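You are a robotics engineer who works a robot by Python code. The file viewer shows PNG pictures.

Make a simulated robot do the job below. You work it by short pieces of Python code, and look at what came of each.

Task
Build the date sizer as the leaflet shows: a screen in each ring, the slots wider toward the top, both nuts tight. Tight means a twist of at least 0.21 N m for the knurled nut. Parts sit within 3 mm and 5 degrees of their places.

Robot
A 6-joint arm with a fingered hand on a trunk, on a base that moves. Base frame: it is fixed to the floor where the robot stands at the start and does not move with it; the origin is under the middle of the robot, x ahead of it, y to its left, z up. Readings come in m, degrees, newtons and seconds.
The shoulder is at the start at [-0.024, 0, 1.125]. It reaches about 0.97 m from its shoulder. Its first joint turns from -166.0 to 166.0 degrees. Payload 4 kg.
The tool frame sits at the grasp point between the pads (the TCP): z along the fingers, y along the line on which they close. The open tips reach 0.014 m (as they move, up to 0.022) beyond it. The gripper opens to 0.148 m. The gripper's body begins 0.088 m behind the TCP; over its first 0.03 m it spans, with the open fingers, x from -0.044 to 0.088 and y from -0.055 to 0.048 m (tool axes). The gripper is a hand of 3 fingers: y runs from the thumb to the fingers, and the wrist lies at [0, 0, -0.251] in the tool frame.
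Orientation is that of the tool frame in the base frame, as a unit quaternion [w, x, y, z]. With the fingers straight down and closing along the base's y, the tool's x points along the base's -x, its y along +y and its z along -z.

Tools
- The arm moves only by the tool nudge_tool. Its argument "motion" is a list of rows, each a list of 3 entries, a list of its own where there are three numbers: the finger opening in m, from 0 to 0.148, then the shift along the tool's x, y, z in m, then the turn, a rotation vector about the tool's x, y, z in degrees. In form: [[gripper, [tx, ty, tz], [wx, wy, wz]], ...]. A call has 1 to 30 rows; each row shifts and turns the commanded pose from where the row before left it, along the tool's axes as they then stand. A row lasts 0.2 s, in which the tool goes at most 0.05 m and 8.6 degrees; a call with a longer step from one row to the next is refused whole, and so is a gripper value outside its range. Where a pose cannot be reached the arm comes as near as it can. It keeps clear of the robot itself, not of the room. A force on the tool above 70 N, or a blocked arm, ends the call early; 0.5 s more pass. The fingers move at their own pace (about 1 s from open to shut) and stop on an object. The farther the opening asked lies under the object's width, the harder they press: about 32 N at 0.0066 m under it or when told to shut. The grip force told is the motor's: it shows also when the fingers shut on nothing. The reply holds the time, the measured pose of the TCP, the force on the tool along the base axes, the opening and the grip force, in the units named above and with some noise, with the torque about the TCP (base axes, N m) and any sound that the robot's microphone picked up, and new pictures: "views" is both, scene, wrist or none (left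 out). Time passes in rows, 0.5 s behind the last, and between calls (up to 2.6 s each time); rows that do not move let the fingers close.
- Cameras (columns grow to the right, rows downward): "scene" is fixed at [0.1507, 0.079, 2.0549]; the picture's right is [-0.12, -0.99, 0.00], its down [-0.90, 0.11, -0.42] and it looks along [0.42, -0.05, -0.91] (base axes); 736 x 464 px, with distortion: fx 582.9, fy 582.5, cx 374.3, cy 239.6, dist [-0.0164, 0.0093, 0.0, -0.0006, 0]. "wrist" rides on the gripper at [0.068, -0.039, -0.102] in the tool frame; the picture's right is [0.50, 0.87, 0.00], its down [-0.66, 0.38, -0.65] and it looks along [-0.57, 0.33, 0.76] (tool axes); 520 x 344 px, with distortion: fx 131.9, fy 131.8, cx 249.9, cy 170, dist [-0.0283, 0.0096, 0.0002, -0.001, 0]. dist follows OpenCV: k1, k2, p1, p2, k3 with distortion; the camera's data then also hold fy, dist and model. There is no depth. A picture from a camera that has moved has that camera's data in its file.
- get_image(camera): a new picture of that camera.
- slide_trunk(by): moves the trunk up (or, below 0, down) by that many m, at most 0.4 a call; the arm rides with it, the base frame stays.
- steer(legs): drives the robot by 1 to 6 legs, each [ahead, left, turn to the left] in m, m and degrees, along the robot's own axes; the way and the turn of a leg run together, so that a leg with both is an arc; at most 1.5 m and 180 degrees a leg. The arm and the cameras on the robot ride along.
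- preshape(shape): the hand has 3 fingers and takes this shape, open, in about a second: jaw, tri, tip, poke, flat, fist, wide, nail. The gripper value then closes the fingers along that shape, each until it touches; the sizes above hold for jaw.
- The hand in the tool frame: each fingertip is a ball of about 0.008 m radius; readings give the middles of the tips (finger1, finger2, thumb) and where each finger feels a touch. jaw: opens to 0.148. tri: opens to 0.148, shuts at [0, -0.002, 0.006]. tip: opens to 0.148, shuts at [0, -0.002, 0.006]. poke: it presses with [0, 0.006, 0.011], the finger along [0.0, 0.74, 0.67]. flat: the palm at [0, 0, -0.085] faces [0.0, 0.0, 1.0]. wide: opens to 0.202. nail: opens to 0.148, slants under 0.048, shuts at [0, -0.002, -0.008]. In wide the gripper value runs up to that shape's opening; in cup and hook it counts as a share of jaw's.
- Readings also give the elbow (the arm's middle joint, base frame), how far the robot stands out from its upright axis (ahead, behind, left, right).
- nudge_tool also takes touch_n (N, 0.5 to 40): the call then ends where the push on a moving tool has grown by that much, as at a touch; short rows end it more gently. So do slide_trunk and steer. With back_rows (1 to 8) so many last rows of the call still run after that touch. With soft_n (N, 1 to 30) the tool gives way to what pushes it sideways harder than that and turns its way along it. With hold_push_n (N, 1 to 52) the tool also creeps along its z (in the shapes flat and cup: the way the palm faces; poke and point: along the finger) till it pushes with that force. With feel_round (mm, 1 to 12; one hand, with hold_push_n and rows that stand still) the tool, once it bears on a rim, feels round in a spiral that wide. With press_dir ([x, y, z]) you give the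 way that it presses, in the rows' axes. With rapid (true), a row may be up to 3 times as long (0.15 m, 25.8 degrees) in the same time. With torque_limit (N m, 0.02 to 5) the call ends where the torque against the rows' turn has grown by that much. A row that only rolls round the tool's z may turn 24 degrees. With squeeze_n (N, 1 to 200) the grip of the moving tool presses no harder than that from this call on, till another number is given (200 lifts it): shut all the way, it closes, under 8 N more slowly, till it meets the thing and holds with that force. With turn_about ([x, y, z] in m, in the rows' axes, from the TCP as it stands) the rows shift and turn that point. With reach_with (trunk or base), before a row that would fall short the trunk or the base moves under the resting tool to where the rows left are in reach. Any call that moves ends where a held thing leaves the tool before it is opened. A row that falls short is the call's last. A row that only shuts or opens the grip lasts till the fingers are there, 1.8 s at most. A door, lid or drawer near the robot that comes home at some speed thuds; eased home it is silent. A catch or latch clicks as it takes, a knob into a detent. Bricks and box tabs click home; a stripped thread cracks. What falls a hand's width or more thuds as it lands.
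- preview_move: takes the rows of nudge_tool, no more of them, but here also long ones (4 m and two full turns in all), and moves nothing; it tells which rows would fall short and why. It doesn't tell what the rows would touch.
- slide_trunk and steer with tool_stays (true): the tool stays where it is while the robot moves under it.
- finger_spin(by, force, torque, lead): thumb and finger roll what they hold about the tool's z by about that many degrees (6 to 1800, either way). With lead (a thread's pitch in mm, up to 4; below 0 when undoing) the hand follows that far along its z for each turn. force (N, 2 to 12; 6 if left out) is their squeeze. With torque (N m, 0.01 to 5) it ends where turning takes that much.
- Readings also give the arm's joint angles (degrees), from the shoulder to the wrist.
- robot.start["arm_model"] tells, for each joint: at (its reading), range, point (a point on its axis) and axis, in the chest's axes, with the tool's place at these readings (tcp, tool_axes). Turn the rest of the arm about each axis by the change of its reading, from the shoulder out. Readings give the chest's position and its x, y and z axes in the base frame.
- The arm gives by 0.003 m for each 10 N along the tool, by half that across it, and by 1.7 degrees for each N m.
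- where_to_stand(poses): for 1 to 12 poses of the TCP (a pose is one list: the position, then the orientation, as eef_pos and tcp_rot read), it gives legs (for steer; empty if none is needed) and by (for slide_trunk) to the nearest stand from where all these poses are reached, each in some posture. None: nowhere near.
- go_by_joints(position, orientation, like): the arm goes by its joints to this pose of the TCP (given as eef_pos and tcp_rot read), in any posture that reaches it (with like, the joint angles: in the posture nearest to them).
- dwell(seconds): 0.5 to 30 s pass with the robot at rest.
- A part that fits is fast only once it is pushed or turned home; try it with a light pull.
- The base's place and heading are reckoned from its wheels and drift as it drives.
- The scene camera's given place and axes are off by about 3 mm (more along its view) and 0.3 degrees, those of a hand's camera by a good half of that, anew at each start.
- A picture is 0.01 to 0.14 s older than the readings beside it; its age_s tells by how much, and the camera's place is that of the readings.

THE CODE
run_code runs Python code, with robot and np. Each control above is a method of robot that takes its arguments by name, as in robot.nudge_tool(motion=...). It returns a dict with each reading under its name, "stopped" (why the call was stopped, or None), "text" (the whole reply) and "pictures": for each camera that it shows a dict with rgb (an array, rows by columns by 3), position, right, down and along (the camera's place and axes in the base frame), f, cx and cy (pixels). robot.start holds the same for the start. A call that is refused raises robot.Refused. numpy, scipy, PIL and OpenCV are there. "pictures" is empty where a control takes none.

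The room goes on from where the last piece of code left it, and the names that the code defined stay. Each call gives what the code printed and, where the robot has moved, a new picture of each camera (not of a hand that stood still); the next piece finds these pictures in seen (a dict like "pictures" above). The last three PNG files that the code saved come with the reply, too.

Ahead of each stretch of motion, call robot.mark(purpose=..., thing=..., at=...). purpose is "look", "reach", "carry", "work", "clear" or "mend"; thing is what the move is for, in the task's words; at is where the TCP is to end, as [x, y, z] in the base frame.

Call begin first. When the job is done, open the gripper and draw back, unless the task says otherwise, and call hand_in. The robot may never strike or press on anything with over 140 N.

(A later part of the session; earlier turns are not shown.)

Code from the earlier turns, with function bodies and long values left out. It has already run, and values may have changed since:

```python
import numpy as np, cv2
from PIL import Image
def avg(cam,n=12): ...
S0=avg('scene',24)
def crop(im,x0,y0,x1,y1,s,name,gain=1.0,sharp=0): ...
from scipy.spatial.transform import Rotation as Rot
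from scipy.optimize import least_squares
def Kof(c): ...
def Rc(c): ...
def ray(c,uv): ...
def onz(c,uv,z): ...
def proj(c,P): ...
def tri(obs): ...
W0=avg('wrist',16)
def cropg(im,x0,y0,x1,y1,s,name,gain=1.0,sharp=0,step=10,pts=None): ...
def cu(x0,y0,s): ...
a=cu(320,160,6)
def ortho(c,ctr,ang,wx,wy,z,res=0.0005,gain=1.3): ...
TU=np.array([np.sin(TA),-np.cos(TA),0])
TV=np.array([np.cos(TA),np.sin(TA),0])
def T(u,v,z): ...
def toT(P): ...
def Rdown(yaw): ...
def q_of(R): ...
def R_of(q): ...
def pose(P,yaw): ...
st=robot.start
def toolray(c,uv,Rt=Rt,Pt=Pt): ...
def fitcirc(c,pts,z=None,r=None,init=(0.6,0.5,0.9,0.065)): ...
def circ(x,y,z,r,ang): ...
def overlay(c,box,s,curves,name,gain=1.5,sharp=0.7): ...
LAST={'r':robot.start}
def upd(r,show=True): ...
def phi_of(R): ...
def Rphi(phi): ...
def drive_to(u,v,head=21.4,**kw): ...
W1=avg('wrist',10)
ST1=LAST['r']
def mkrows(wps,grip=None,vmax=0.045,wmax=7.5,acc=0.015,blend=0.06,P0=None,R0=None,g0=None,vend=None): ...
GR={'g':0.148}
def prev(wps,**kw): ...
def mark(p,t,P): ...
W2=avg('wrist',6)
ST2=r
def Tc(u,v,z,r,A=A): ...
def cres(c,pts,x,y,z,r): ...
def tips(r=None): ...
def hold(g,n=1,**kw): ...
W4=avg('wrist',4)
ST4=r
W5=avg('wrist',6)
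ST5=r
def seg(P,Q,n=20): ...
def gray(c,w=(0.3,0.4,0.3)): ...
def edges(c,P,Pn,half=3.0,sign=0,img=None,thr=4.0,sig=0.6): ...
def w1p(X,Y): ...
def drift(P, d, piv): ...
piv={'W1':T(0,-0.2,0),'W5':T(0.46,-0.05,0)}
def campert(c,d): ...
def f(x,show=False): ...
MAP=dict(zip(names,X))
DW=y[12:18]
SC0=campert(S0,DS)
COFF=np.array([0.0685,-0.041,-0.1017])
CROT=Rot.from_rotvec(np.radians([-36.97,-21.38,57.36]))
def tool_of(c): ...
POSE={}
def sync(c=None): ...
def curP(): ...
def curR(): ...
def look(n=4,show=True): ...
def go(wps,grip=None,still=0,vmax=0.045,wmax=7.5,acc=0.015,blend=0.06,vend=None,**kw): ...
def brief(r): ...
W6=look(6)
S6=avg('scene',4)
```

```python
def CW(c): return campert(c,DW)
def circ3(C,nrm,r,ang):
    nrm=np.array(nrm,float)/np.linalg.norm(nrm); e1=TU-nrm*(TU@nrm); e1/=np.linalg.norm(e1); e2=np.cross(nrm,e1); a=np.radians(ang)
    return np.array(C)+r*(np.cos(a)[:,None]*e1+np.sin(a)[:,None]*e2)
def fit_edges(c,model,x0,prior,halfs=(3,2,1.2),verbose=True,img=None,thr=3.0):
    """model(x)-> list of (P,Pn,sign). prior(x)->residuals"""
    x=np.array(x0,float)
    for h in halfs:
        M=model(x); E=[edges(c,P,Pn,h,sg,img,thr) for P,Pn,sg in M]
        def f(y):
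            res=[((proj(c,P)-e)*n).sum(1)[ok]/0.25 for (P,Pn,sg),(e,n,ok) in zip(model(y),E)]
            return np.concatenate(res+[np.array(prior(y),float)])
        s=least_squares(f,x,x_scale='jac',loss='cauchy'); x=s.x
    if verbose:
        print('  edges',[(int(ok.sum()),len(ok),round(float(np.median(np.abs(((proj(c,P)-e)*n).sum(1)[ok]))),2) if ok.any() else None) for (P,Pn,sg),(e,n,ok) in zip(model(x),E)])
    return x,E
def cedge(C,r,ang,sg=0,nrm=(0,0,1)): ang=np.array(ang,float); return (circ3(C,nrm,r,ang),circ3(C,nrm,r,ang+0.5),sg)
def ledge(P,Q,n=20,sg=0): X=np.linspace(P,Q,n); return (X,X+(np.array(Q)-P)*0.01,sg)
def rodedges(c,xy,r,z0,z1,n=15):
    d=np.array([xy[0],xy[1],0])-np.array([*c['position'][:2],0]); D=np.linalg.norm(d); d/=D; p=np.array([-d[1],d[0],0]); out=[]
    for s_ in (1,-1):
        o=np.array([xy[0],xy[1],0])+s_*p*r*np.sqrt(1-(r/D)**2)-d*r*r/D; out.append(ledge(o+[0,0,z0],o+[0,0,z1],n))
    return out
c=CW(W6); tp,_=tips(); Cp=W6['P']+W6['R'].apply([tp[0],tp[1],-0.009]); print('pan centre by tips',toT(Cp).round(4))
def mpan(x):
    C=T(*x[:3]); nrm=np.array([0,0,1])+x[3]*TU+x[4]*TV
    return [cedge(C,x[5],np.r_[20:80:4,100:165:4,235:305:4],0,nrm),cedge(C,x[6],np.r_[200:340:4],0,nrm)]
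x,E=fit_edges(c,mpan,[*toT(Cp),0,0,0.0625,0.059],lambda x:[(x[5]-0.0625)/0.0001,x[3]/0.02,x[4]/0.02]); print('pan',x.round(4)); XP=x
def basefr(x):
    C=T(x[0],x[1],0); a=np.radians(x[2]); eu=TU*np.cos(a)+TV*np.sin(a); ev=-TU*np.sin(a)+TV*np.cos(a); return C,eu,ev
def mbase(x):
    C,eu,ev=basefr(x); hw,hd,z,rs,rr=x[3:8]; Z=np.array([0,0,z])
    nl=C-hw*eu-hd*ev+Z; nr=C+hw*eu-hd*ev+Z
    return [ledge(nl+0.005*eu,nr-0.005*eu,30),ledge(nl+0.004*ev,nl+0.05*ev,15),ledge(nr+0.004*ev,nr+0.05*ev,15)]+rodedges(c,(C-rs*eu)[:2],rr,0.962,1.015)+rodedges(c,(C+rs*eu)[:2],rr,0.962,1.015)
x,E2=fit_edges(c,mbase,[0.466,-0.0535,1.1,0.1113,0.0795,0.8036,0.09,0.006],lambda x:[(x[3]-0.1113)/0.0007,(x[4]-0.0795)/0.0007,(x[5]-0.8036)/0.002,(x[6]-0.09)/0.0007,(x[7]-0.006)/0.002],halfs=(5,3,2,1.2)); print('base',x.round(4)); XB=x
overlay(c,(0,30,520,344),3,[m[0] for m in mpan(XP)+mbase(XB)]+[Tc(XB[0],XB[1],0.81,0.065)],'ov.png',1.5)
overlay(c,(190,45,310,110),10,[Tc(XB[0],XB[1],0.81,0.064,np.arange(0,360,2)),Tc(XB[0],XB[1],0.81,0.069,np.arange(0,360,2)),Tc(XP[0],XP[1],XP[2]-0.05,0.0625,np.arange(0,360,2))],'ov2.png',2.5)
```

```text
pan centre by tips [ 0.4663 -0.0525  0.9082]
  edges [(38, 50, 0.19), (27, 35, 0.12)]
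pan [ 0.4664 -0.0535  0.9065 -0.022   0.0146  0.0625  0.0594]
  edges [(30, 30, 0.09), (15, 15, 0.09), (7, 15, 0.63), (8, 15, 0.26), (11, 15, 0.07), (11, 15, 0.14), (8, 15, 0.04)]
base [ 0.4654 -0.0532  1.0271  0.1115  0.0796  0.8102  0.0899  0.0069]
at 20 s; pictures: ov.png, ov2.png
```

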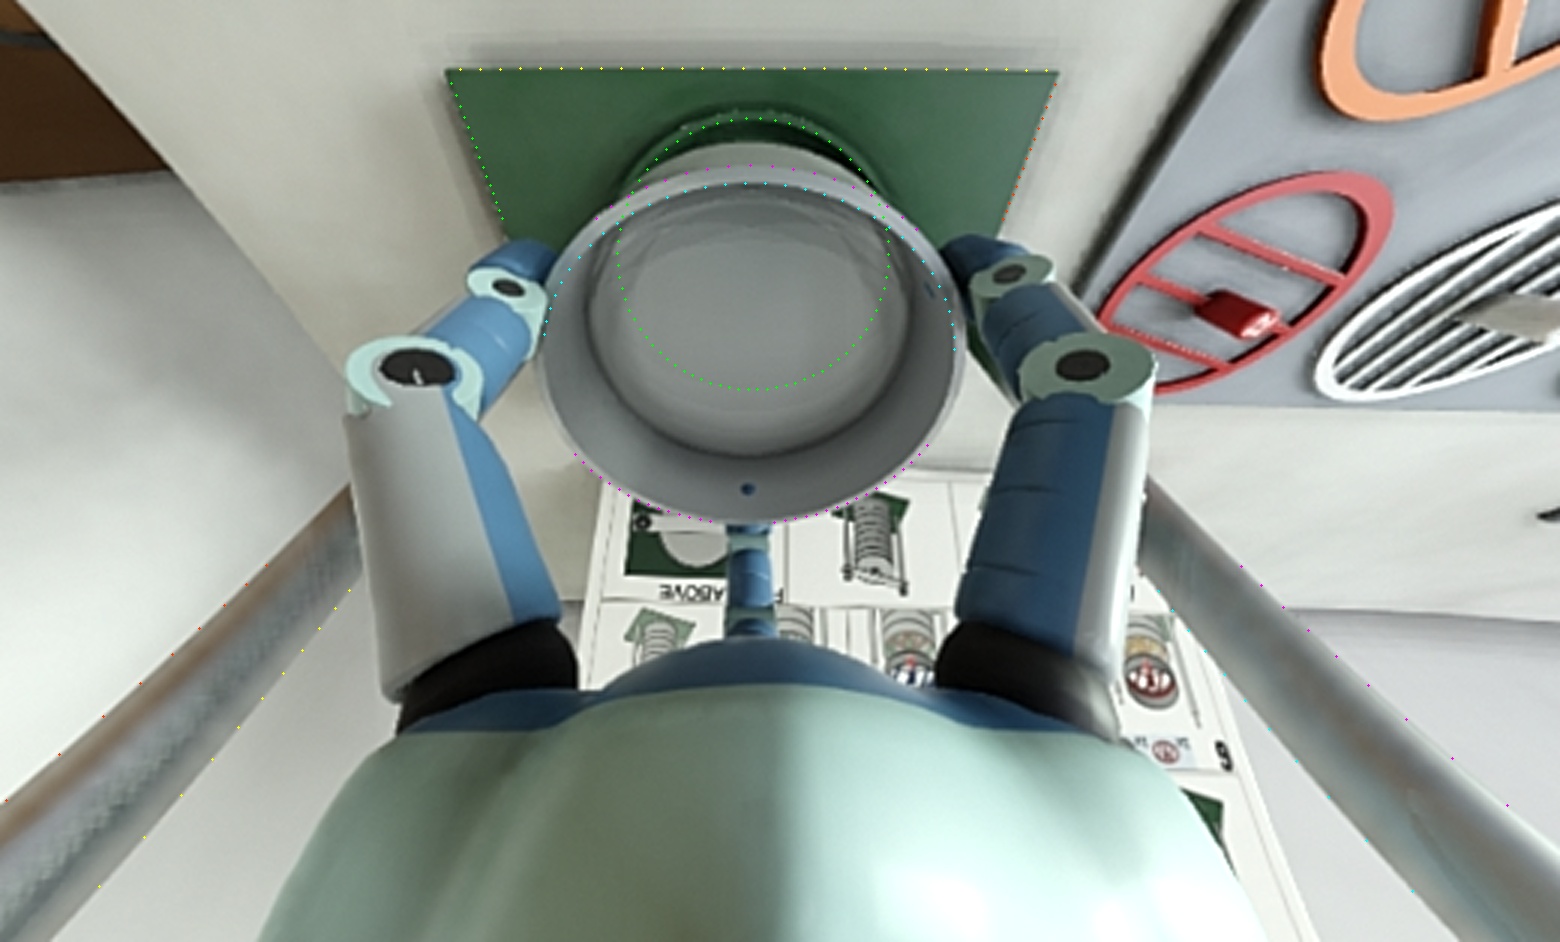

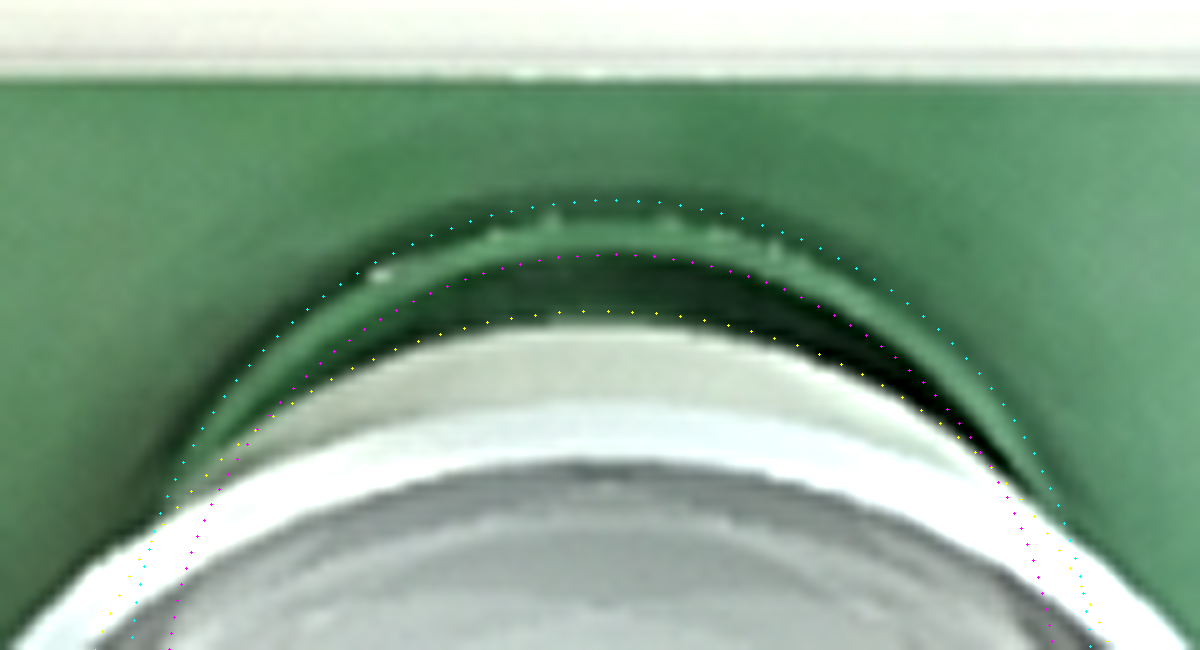

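```python
def down_touch(steps,touch=3.0,g=None,lat=(0,0),**kw):
    sync(); R=curR(); g=GR['g'] if g is None else g; n=len(steps); rows=[]
    for i,s_ in enumerate(steps):
        d=np.array([0,0,-s_])+((lat[0]*TU+lat[1]*TV)/2 if i<2 else 0)
        rows.append([g,[float(v) for v in R.inv().apply(d)],[0,0,0]])
    r=upd(robot.nudge_tool(motion=rows,touch_n=touch,**kw)); GR['g']=g; return r
r=go([(T(0.4642,-0.0498,0.868),1.1)],vmax=0.02,acc=0.01)
r=down_touch([0.004]*3+[0.002]*8,3.0)
W7=look(4)
Image.fromarray(np.rot90(np.clip(cv2.resize(W7['f32'],None,fx=3,fy=3,interpolation=cv2.INTER_CUBIC)*1.5,0,255).astype(np.uint8),2).copy()).save('w.png')
```

```text
t 21.4 stop None | T [ 0.4664 -0.0522  0.8674] phi 1.1 tilt [ 0.1  -0.05] F [0.3, 0.3, -1.0] M [0.0, 0.0, -0.01] gap 0.1201 grip 18.1
    touch [[0.0558, 0.0288, 0.0055], [-0.0522, 0.0283, 0.0072], [0.0013, -0.0644, -0.0021]]
t 23.4 stop stopped in row 7: the force on the tool changed by as much as was asked; the commanded pose now lies on the row's line, as far along as the tool got | T [ 0.4669 -0.0521  0.853 ] phi 1.1 tilt [ 0.1  -0.05] F [-0.1, 0.0, -1.4] M [-0.01, 0.01, -0.03] gap 0.1201 grip 17.9
    touch [[0.0553, 0.0297, 0.0063], [-0.0526, 0.0289, 0.007], [0.0009, -0.0635, -0.0004]]
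    stopped in row 7 the force on the tool changed by as much as was asked; the commanded pose now lies on the row's line, as far along as the tool got
settled T [ 0.4659 -0.0503  0.8525] phi 1.1 tilt [0.17 0.  ]
at 23 s; pictures: scene, wrist, w.png
```

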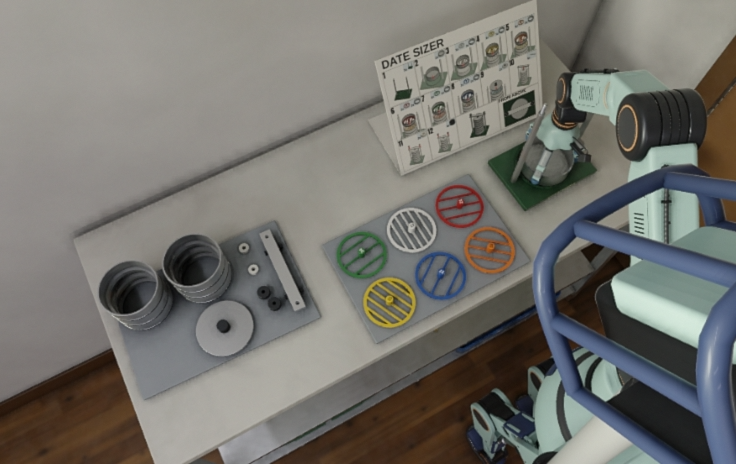

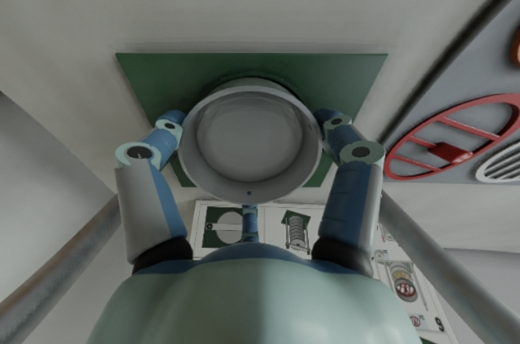

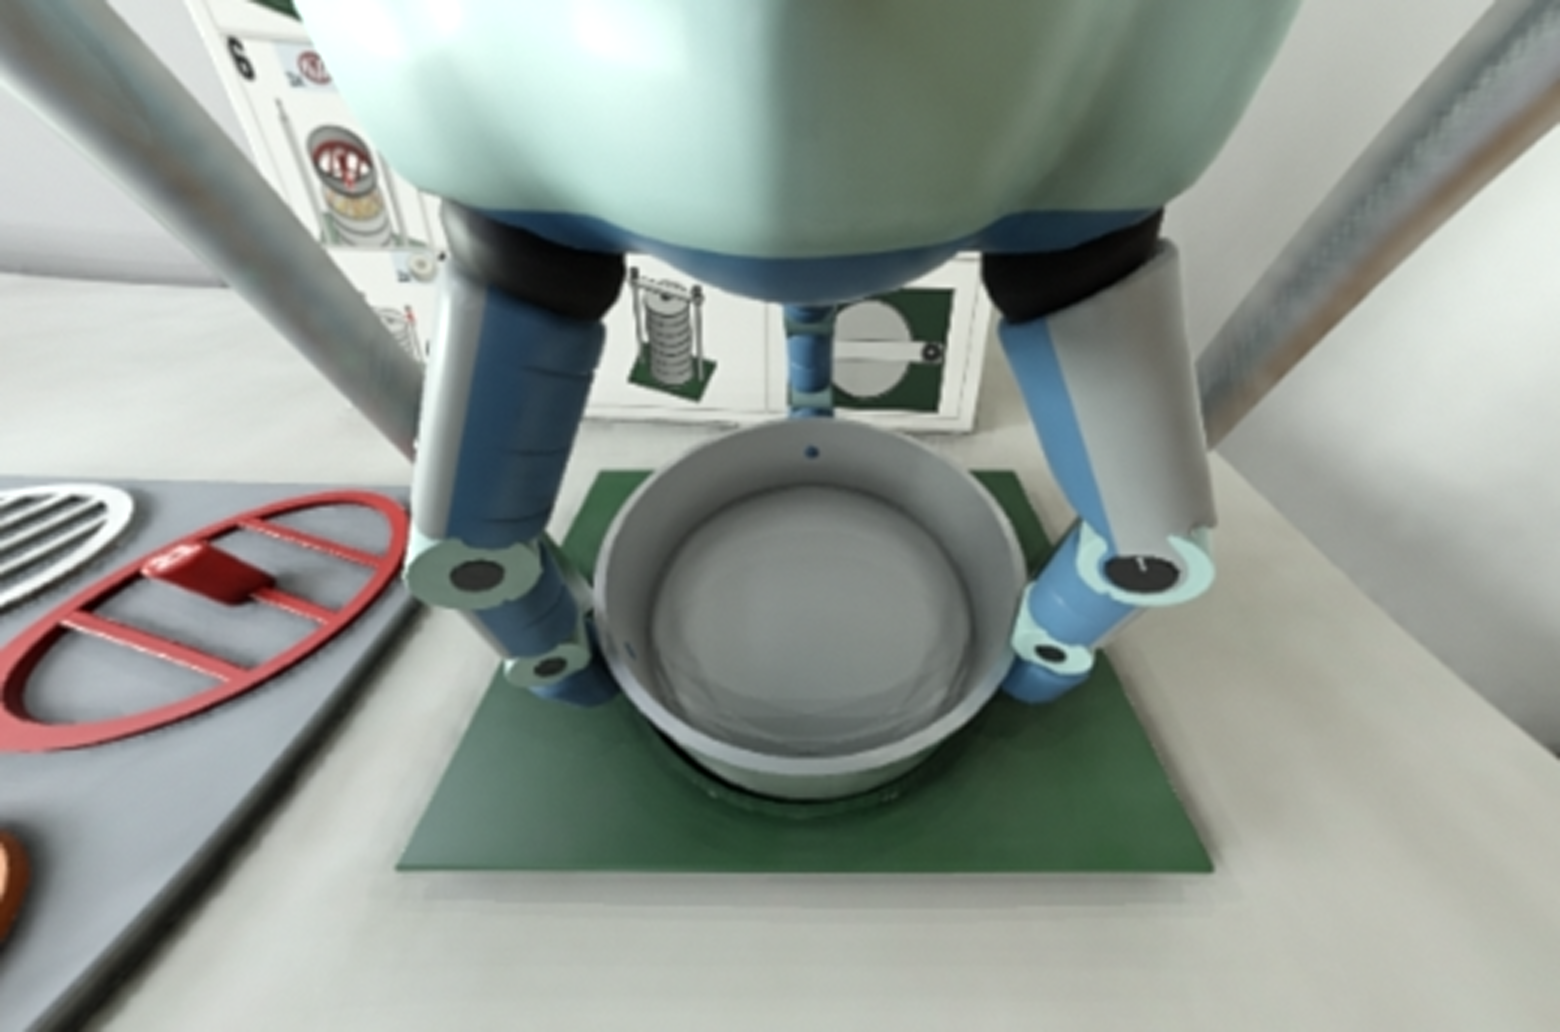

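```python
def fit_multi(cs,model,x0,prior,halfs=(3,2,1.2),thr=3.0,verbose=True):
    x=np.array(x0,float)
    for h in halfs:
        E=[[edges(c,P,Pn,h,sg,None,thr) for P,Pn,sg in model(x,i)] for i,c in enumerate(cs)]
        def f(y):
            res=[((proj(c,P)-e)*n).sum(1)[ok]/0.25 for i,c in enumerate(cs) for (P,Pn,sg),(e,n,ok) in zip(model(y,i),E[i])]
            return np.concatenate(res+[np.array(prior(y),float)])
        s=least_squares(f,x,x_scale='jac',loss='cauchy'); x=s.x
    if verbose:
        for i,c in enumerate(cs): print('  edges',[(int(ok.sum()),round(float(np.median((((proj(c,P)-e)*n).sum(1)[ok]))),2) if ok.any() else None) for (P,Pn,sg),(e,n,ok) in zip(model(x,i),E[i])])
    return x
cs=[CW(W5),CW(W6),CW(W7)]
def mb(x,i):
    C,eu,ev=basefr(x); hw,hd,z,rs,rr=x[3:8]; Z=np.array([0,0,z]); c=cs[i]
    nl=C-hw*eu-hd*ev+Z; nr=C+hw*eu-hd*ev+Z; fl=nl+2*hd*ev; fr=nr+2*hd*ev
    out=[ledge(nl+0.005*eu,nr-0.005*eu,30),ledge(nl+0.004*ev,nl+0.045*ev,15),ledge(nr+0.004*ev,nr+0.045*ev,15)]
    if i>0:
        z0=c['position'][2]-0.04; out+=rodedges(c,(C-rs*eu)[:2],rr,z0,z0+0.035)+rodedges(c,(C+rs*eu)[:2],rr,z0,z0+0.035)
    if i==2: out+=[ledge(fl+0.004*eu,fl+0.02*eu,8),ledge(fr-0.004*eu,fr-0.02*eu,8),ledge(fl-0.004*ev,fl-0.03*ev,8),ledge(fr-0.004*ev,fr-0.03*ev,8)]
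    return out
x=fit_multi(cs,mb,XB,lambda x:[(x[6]-0.09)/0.002]); print(x.round(4)); XB2=x
c=CW(W7); tp,_=tips(); Cp=W7['P']+W7['R'].apply([tp[0],tp[1],-0.008]); print('pan centre by tips',toT(Cp).round(4))
xp,E=fit_edges(c,mpan,[*toT(Cp),0,0,0.0625,0.059],lambda x:[(x[5]-0.0625)/0.0001,x[3]/0.02,x[4]/0.02]); print('pan',xp.round(4))
cropg(W7['f32'],185,60,315,135,10,'c1.png',3,0.7)
S7=avg('scene',6); cropg(S7['f32'],505,130,585,200,14,'c2.png',2,0.7)
```

```text
edges [(30, 0.01), (15, 0.24), (3, 0.97)]
  edges [(29, 0.46), (15, -0.2), (14, 0.29), (10, 0.31), (3, -1.07), (15, 0.11), (13, 0.68)]
  edges [(30, -0.16), (15, 0.04), (15, 0.04), (11, -0.07), (14, -0.13), (15, -0.47), (14, -0.05), (8, 0.02), (8, 0.06), (8, -0.34), (8, -0.09)]
[ 0.466  -0.0535  1.1318  0.1085  0.0788  0.8157  0.0889  0.0068]
pan centre by tips [ 0.467  -0.0532  0.8605]
  edges [(37, 50, 0.13), (30, 35, 0.12)]
pan [ 0.4672 -0.054   0.8601 -0.0189  0.015   0.0625  0.0594]
at 23 s; pictures: c1.png, c2.png
```

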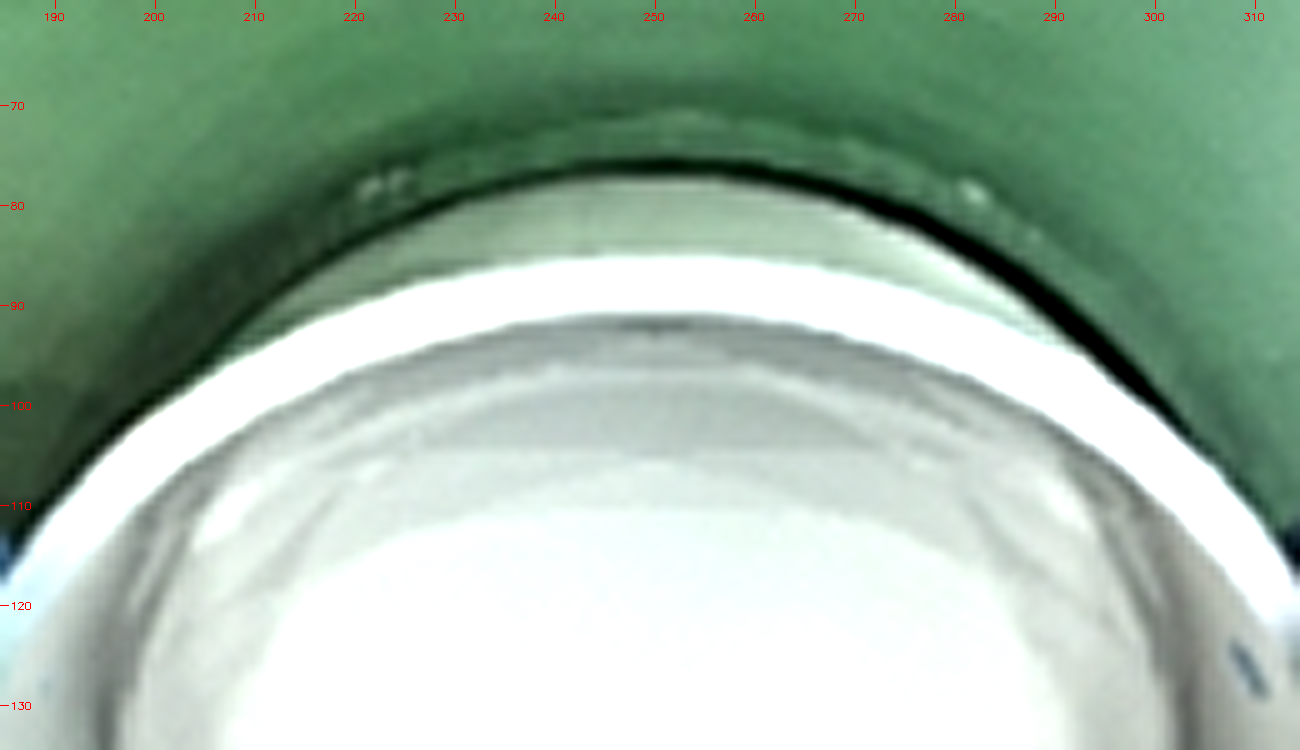

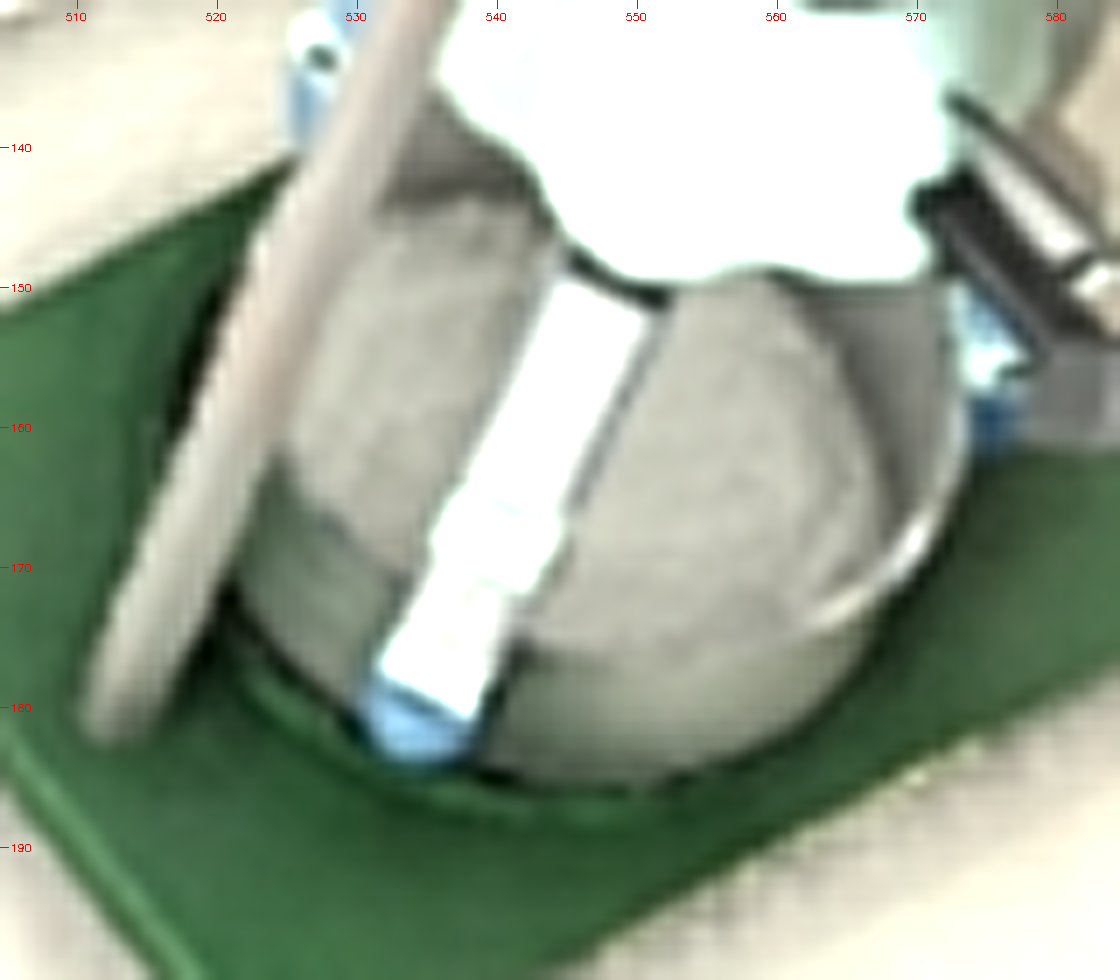

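```python
W5['st']=ST5
for i,(W,c) in enumerate(zip([W5,W6,W7],cs)):
    x,E=fit_edges(c,lambda x:mb(x,i),XB,lambda x:[(x[3]-0.1115)/0.0001,(x[4]-0.080)/(0.0001 if i<2 else 0.003),(x[6]-0.09)/0.001,(x[7]-0.0069)/0.0005],verbose=False)
    P,R=tool_of(W); d=toT(W['st']['eef_pos'])-toT(P)
    print(x.round(4),'reading-cam',d.round(4),'-> by reading',(np.array([x[0],x[1],x[5]])+d).round(4))
cropg(S0['f32'],480,145,540,215,14,'c2.png',1.8,0.5,step=5)
```

```text
[ 0.4686 -0.0522  1.0269  0.1115  0.08    0.8103  0.09    0.0069] reading-cam [ 0.0019 -0.002  -0.0005] -> by reading [ 0.4704 -0.0542  0.8098]
[ 0.4654 -0.0529  1.0155  0.1115  0.08    0.8099  0.0903  0.0069] reading-cam [ 0.0024 -0.0008 -0.0005] -> by reading [ 0.4678 -0.0536  0.8094]
[ 0.4659 -0.0514  1.1464  0.1115  0.0809  0.8118  0.0913  0.007 ] reading-cam [ 0.001  -0.0018  0.0005] -> by reading [ 0.4668 -0.0532  0.8123]
at 23 s; pictures: c2.png
```

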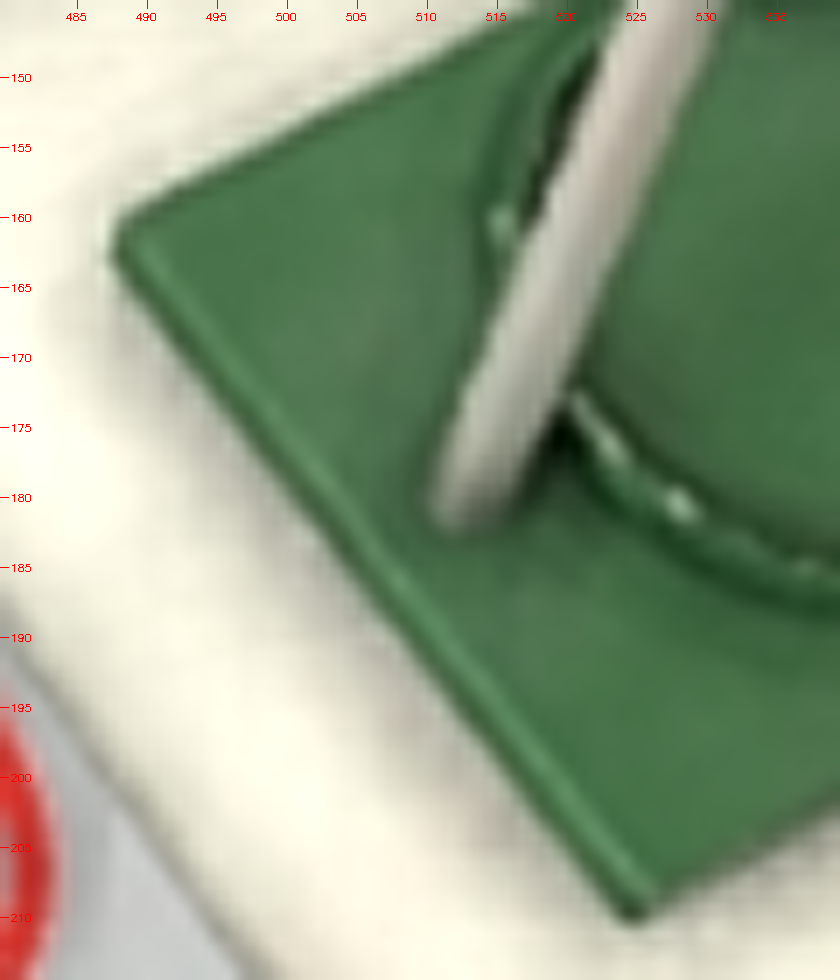

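```python
COFF=np.array([0.068,-0.0398,-0.1012])
def camfrom(c,S=None,dw=None):
    S=S or c['st']; c2=dict(c); Rcam=Rc(c); R=Rot.from_matrix(Rcam.T)*CROT.inv()
    c2['position']=np.array(S['eef_pos'])+R.apply(COFF); c2['P']=np.array(S['eef_pos']); c2['R']=R
    return campert(c2,DW if dw is None else dw)
def sync(c=None):
    c=c or robot.get_image(camera='wrist')['pictures']['wrist']; POSE['R']=tool_of(c)[1]; POSE['P']=np.array(LAST['r']['eef_pos'],float); return c
CW=camfrom
cs=[CW(W5),CW(W6),CW(W7)]
Dc=np.array([0.0115,-0.012,-0.72])
print(toT(onz(SC0,a(1265,603),0.7962)),toT(onz(SC0,a(890,86),0.7962)))
mr0=drift(onz(SC0,a(1265,603),0.7962),Dc,piv['W5']); mr1=drift(onz(SC0,a(890,86),0.7962),Dc,piv['W5']); red=drift(MAP['kn_red']*[1,1,0],Dc,piv['W5'])
def mm(x,i):
    o=x[0]*TU+x[1]*TV
    C=np.array([*(red+o)[:2],x[2]])
    return [cedge(C,x[3],np.r_[140:300:5] if i else np.r_[90:330:5]),cedge(C,x[4],np.r_[140:300:5] if i else np.r_[90:330:5])]
for c in cs: c['f32b']=c['f32']
def redimg(c): return (c['f32'][...,0]-c['f32'][...,1])
for i in range(3):
    x,E=fit_edges(cs[i],lambda x:mm(x,i),[0,0,0.802,0.0585,0.051],lambda x:[(x[3]-0.0585)/0.0001,x[0]/0.003,x[1]/0.003],halfs=(3,2,1.2),img=redimg(cs[i])); print(x.round(4))
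    if i: overlay(cs[i],(340,60,520,200),7,[m[0] for m in mm(x,i)]+[seg(mr0,mr1,60)],'ov%d.png'%i,1.8)
C0=MAP['kn_red']
x,E=fit_edges(SC0,lambda x:[cedge([x[0],x[1],0.801],x[2],np.r_[0:360:5]),cedge([x[0],x[1],0.801],x[3],np.r_[0:360:5])],[C0[0],C0[1],0.0585,0.051],lambda x:[],halfs=(1.5,1),img=redimg(SC0)); print('scene red',x.round(4),toT([x[0],x[1],0]))
```

```text
[ 0.28402228 -0.23982731  0.7962    ] [0.2811665  0.02945097 0.7962    ]
  edges [(41, 48, 0.18), (35, 48, 0.19)]
[ 2.100e-03 -8.000e-04  8.074e-01  5.850e-02  4.980e-02]
  edges [(32, 32, 0.08), (29, 32, 0.27)]
[3.300e-03 4.000e-04 8.092e-01 5.850e-02 5.120e-02]
  edges [(14, 32, 0.32), (5, 32, 0.24)]
[-1.900e-03  6.000e-04  8.035e-01  5.850e-02  5.090e-02]
  edges [(72, 72, 0.1), (70, 72, 0.1)]
scene red [ 0.7916 -0.211   0.0595  0.0507] [ 0.21160554 -0.03820871  0.        ]
at 23 s; pictures: ov1.png, ov2.png
```

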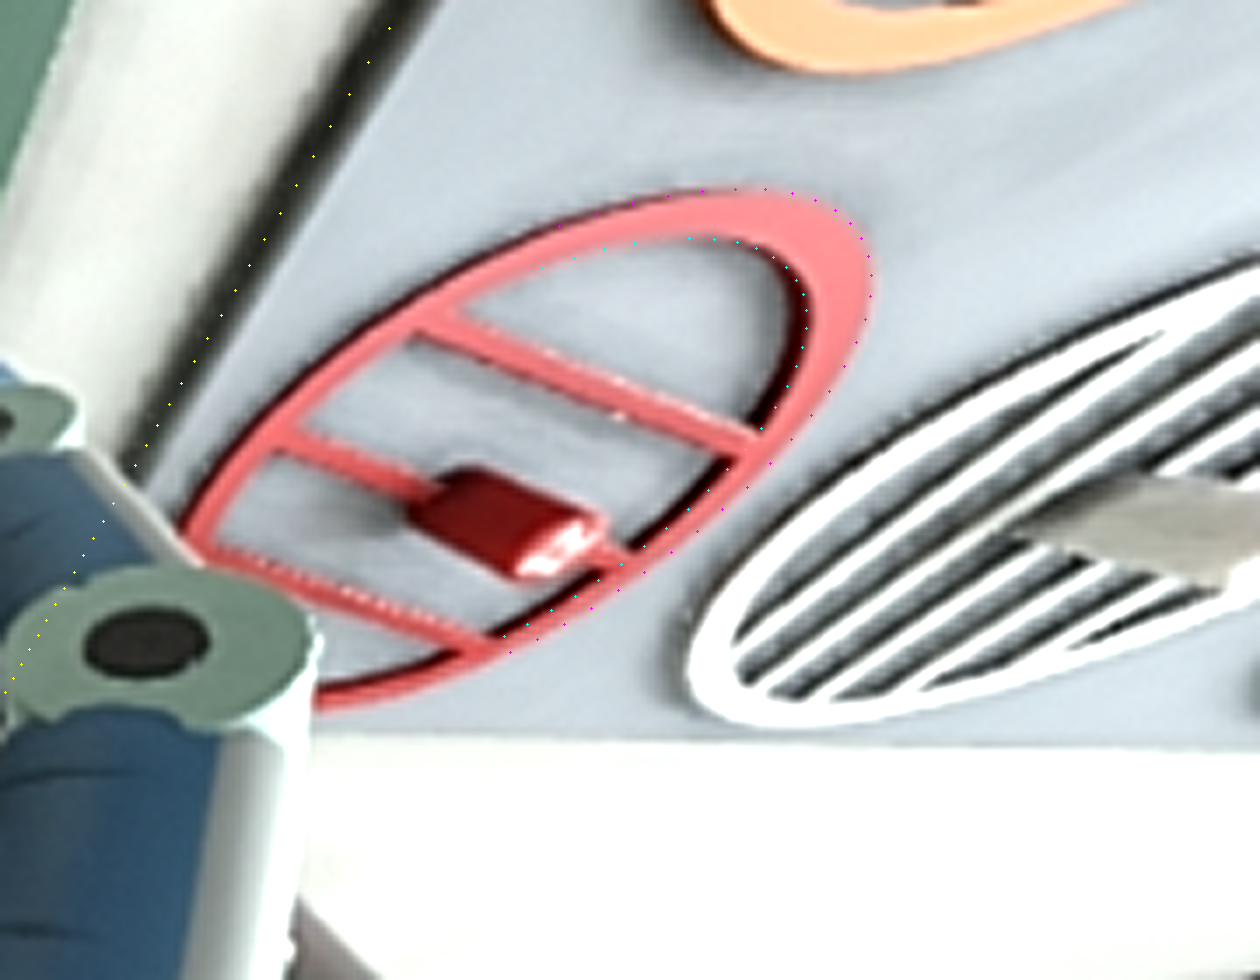

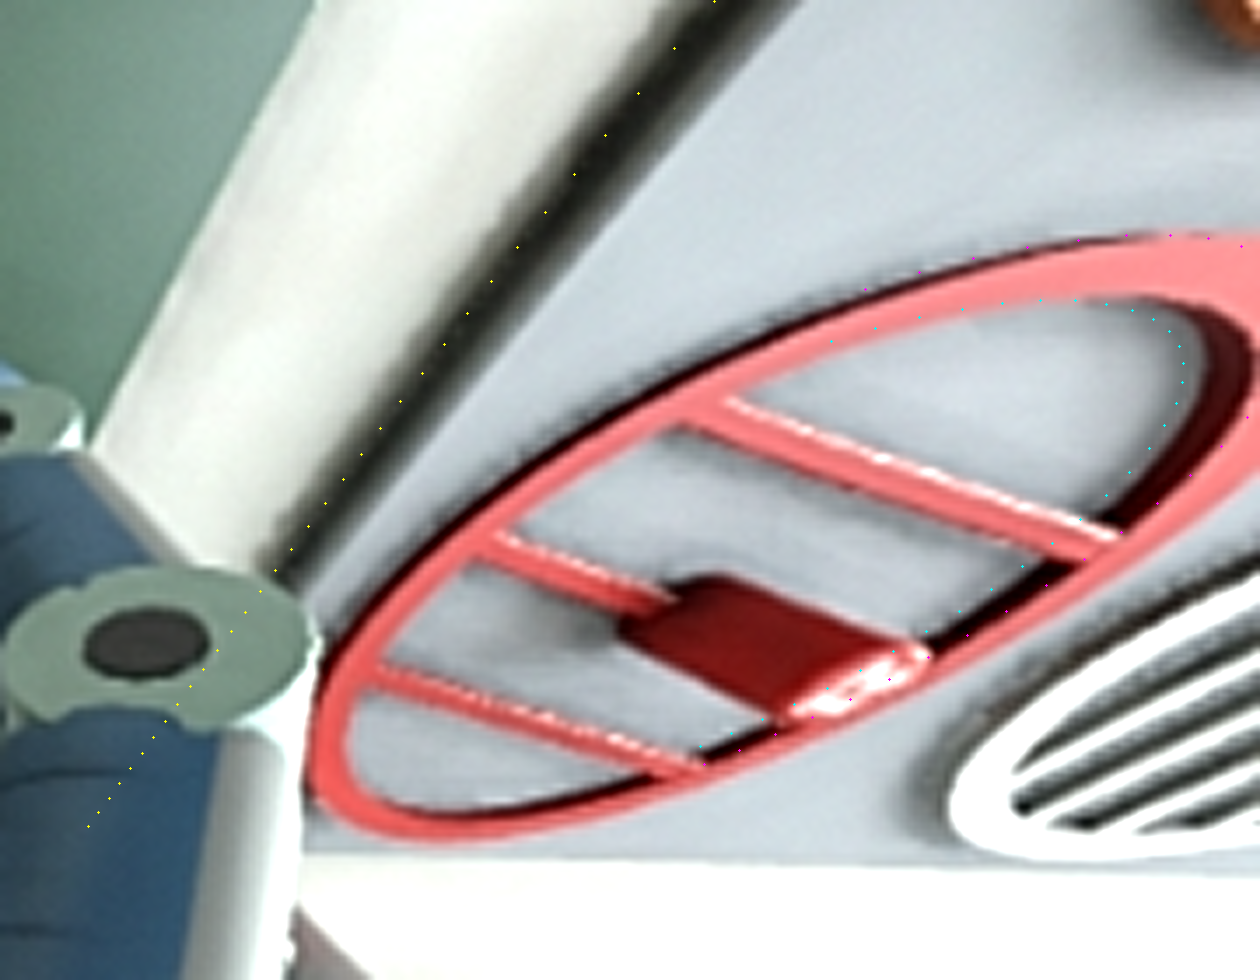

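```python
r=down_touch([-0.0005,0.0005,0.001]+[0.002]*7,3.5,lat=(-0.0022,0.0))
W8=look(4)
cropg(W8['f32'],185,60,315,135,8,'c1.png',3,0.7)
```

```text
t 24.9 stop stopped in row 5: the force on the tool changed by as much as was asked; the commanded pose now lies on the row's line, as far along as the tool got | T [ 0.4658 -0.0518  0.8513] phi 1.1 tilt [0.15 0.06] F [2.7, 0.1, -2.7] M [0.0, -0.1, 0.0] gap 0.1202 grip 18.0
    touch [[0.054, 0.0291, 0.007], [-0.0527, 0.0277, 0.0071], [0.0016, -0.0637, -0.0016]]
    stopped in row 5 the force on the tool changed by as much as was asked; the commanded pose now lies on the row's line, as far along as the tool got
settled T [ 0.4658 -0.0518  0.8513] phi 1.0 tilt [0.26 0.02]
at 25 s; pictures: scene, wrist, c1.png
```

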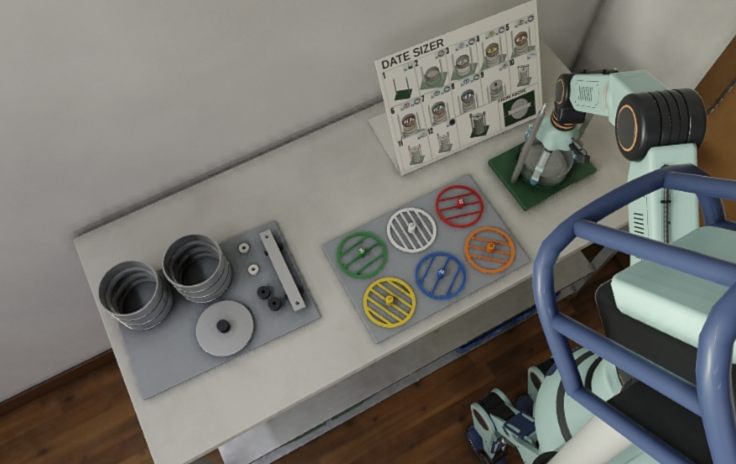

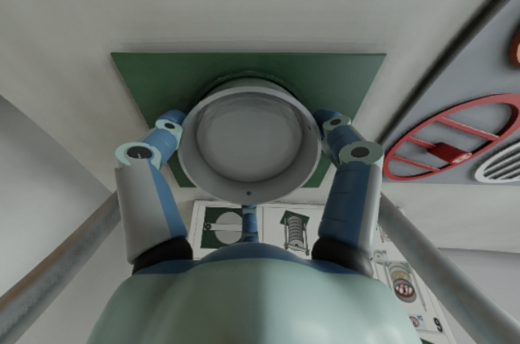

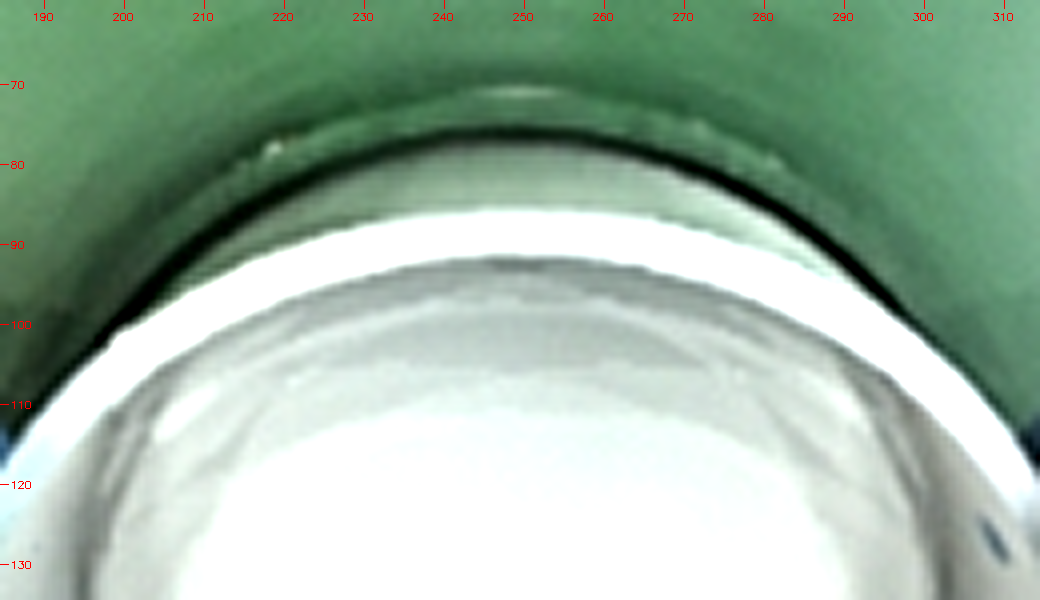

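```python
for W in (W6,W7,W8):
    c=CW(W); tp,_=tips(W['st']); Cp=c['P']+c['R'].apply([tp[0],tp[1],-0.008])
    xp,E=fit_edges(c,mpan,[*toT(Cp),0,0,0.0625,0.059],lambda x:[(x[5]-0.0625)/0.0001,x[3]/0.05,x[4]/0.05],verbose=False); print('pan',xp.round(4),'tips',toT(Cp).round(4))
c=CW(W8); cs=[c,c,c]
x,E=fit_edges(c,lambda x:mb(x,2),XB,lambda x:[(x[3]-0.1115)/0.0001,(x[4]-0.080)/0.003,(x[6]-0.09)/0.001,(x[7]-0.0069)/0.0005],verbose=False); print(x.round(4))
S8=avg('scene',6)
im=np.hstack([crop(S['f32'],505,130,585,200,9,'tmp.png',2,0.7) for S in (S0,S8)]); Image.fromarray(im).save('c2.png')
im=np.rot90(crop(W1['f32'],0,30,125,150,10,'tmp.png',2,0.7),2).copy(); Image.fromarray(im).save('c3.png')
```

```text
pan [ 0.468  -0.0532  0.9056 -0.024   0.0165  0.0625  0.0594] tips [ 0.4687 -0.0533  0.9067]
pan [ 0.4676 -0.0549  0.8604 -0.0467  0.0314  0.0625  0.0595] tips [ 0.468 -0.055  0.861]
pan [ 0.4666 -0.0541  0.8585 -0.0204  0.0124  0.0625  0.0594] tips [ 0.4668 -0.0548  0.8593]
[ 0.468  -0.0522  0.9236  0.1115  0.0807  0.8114  0.0901  0.007 ]
at 25 s; pictures: c2.png, tmp.png, c3.png
```

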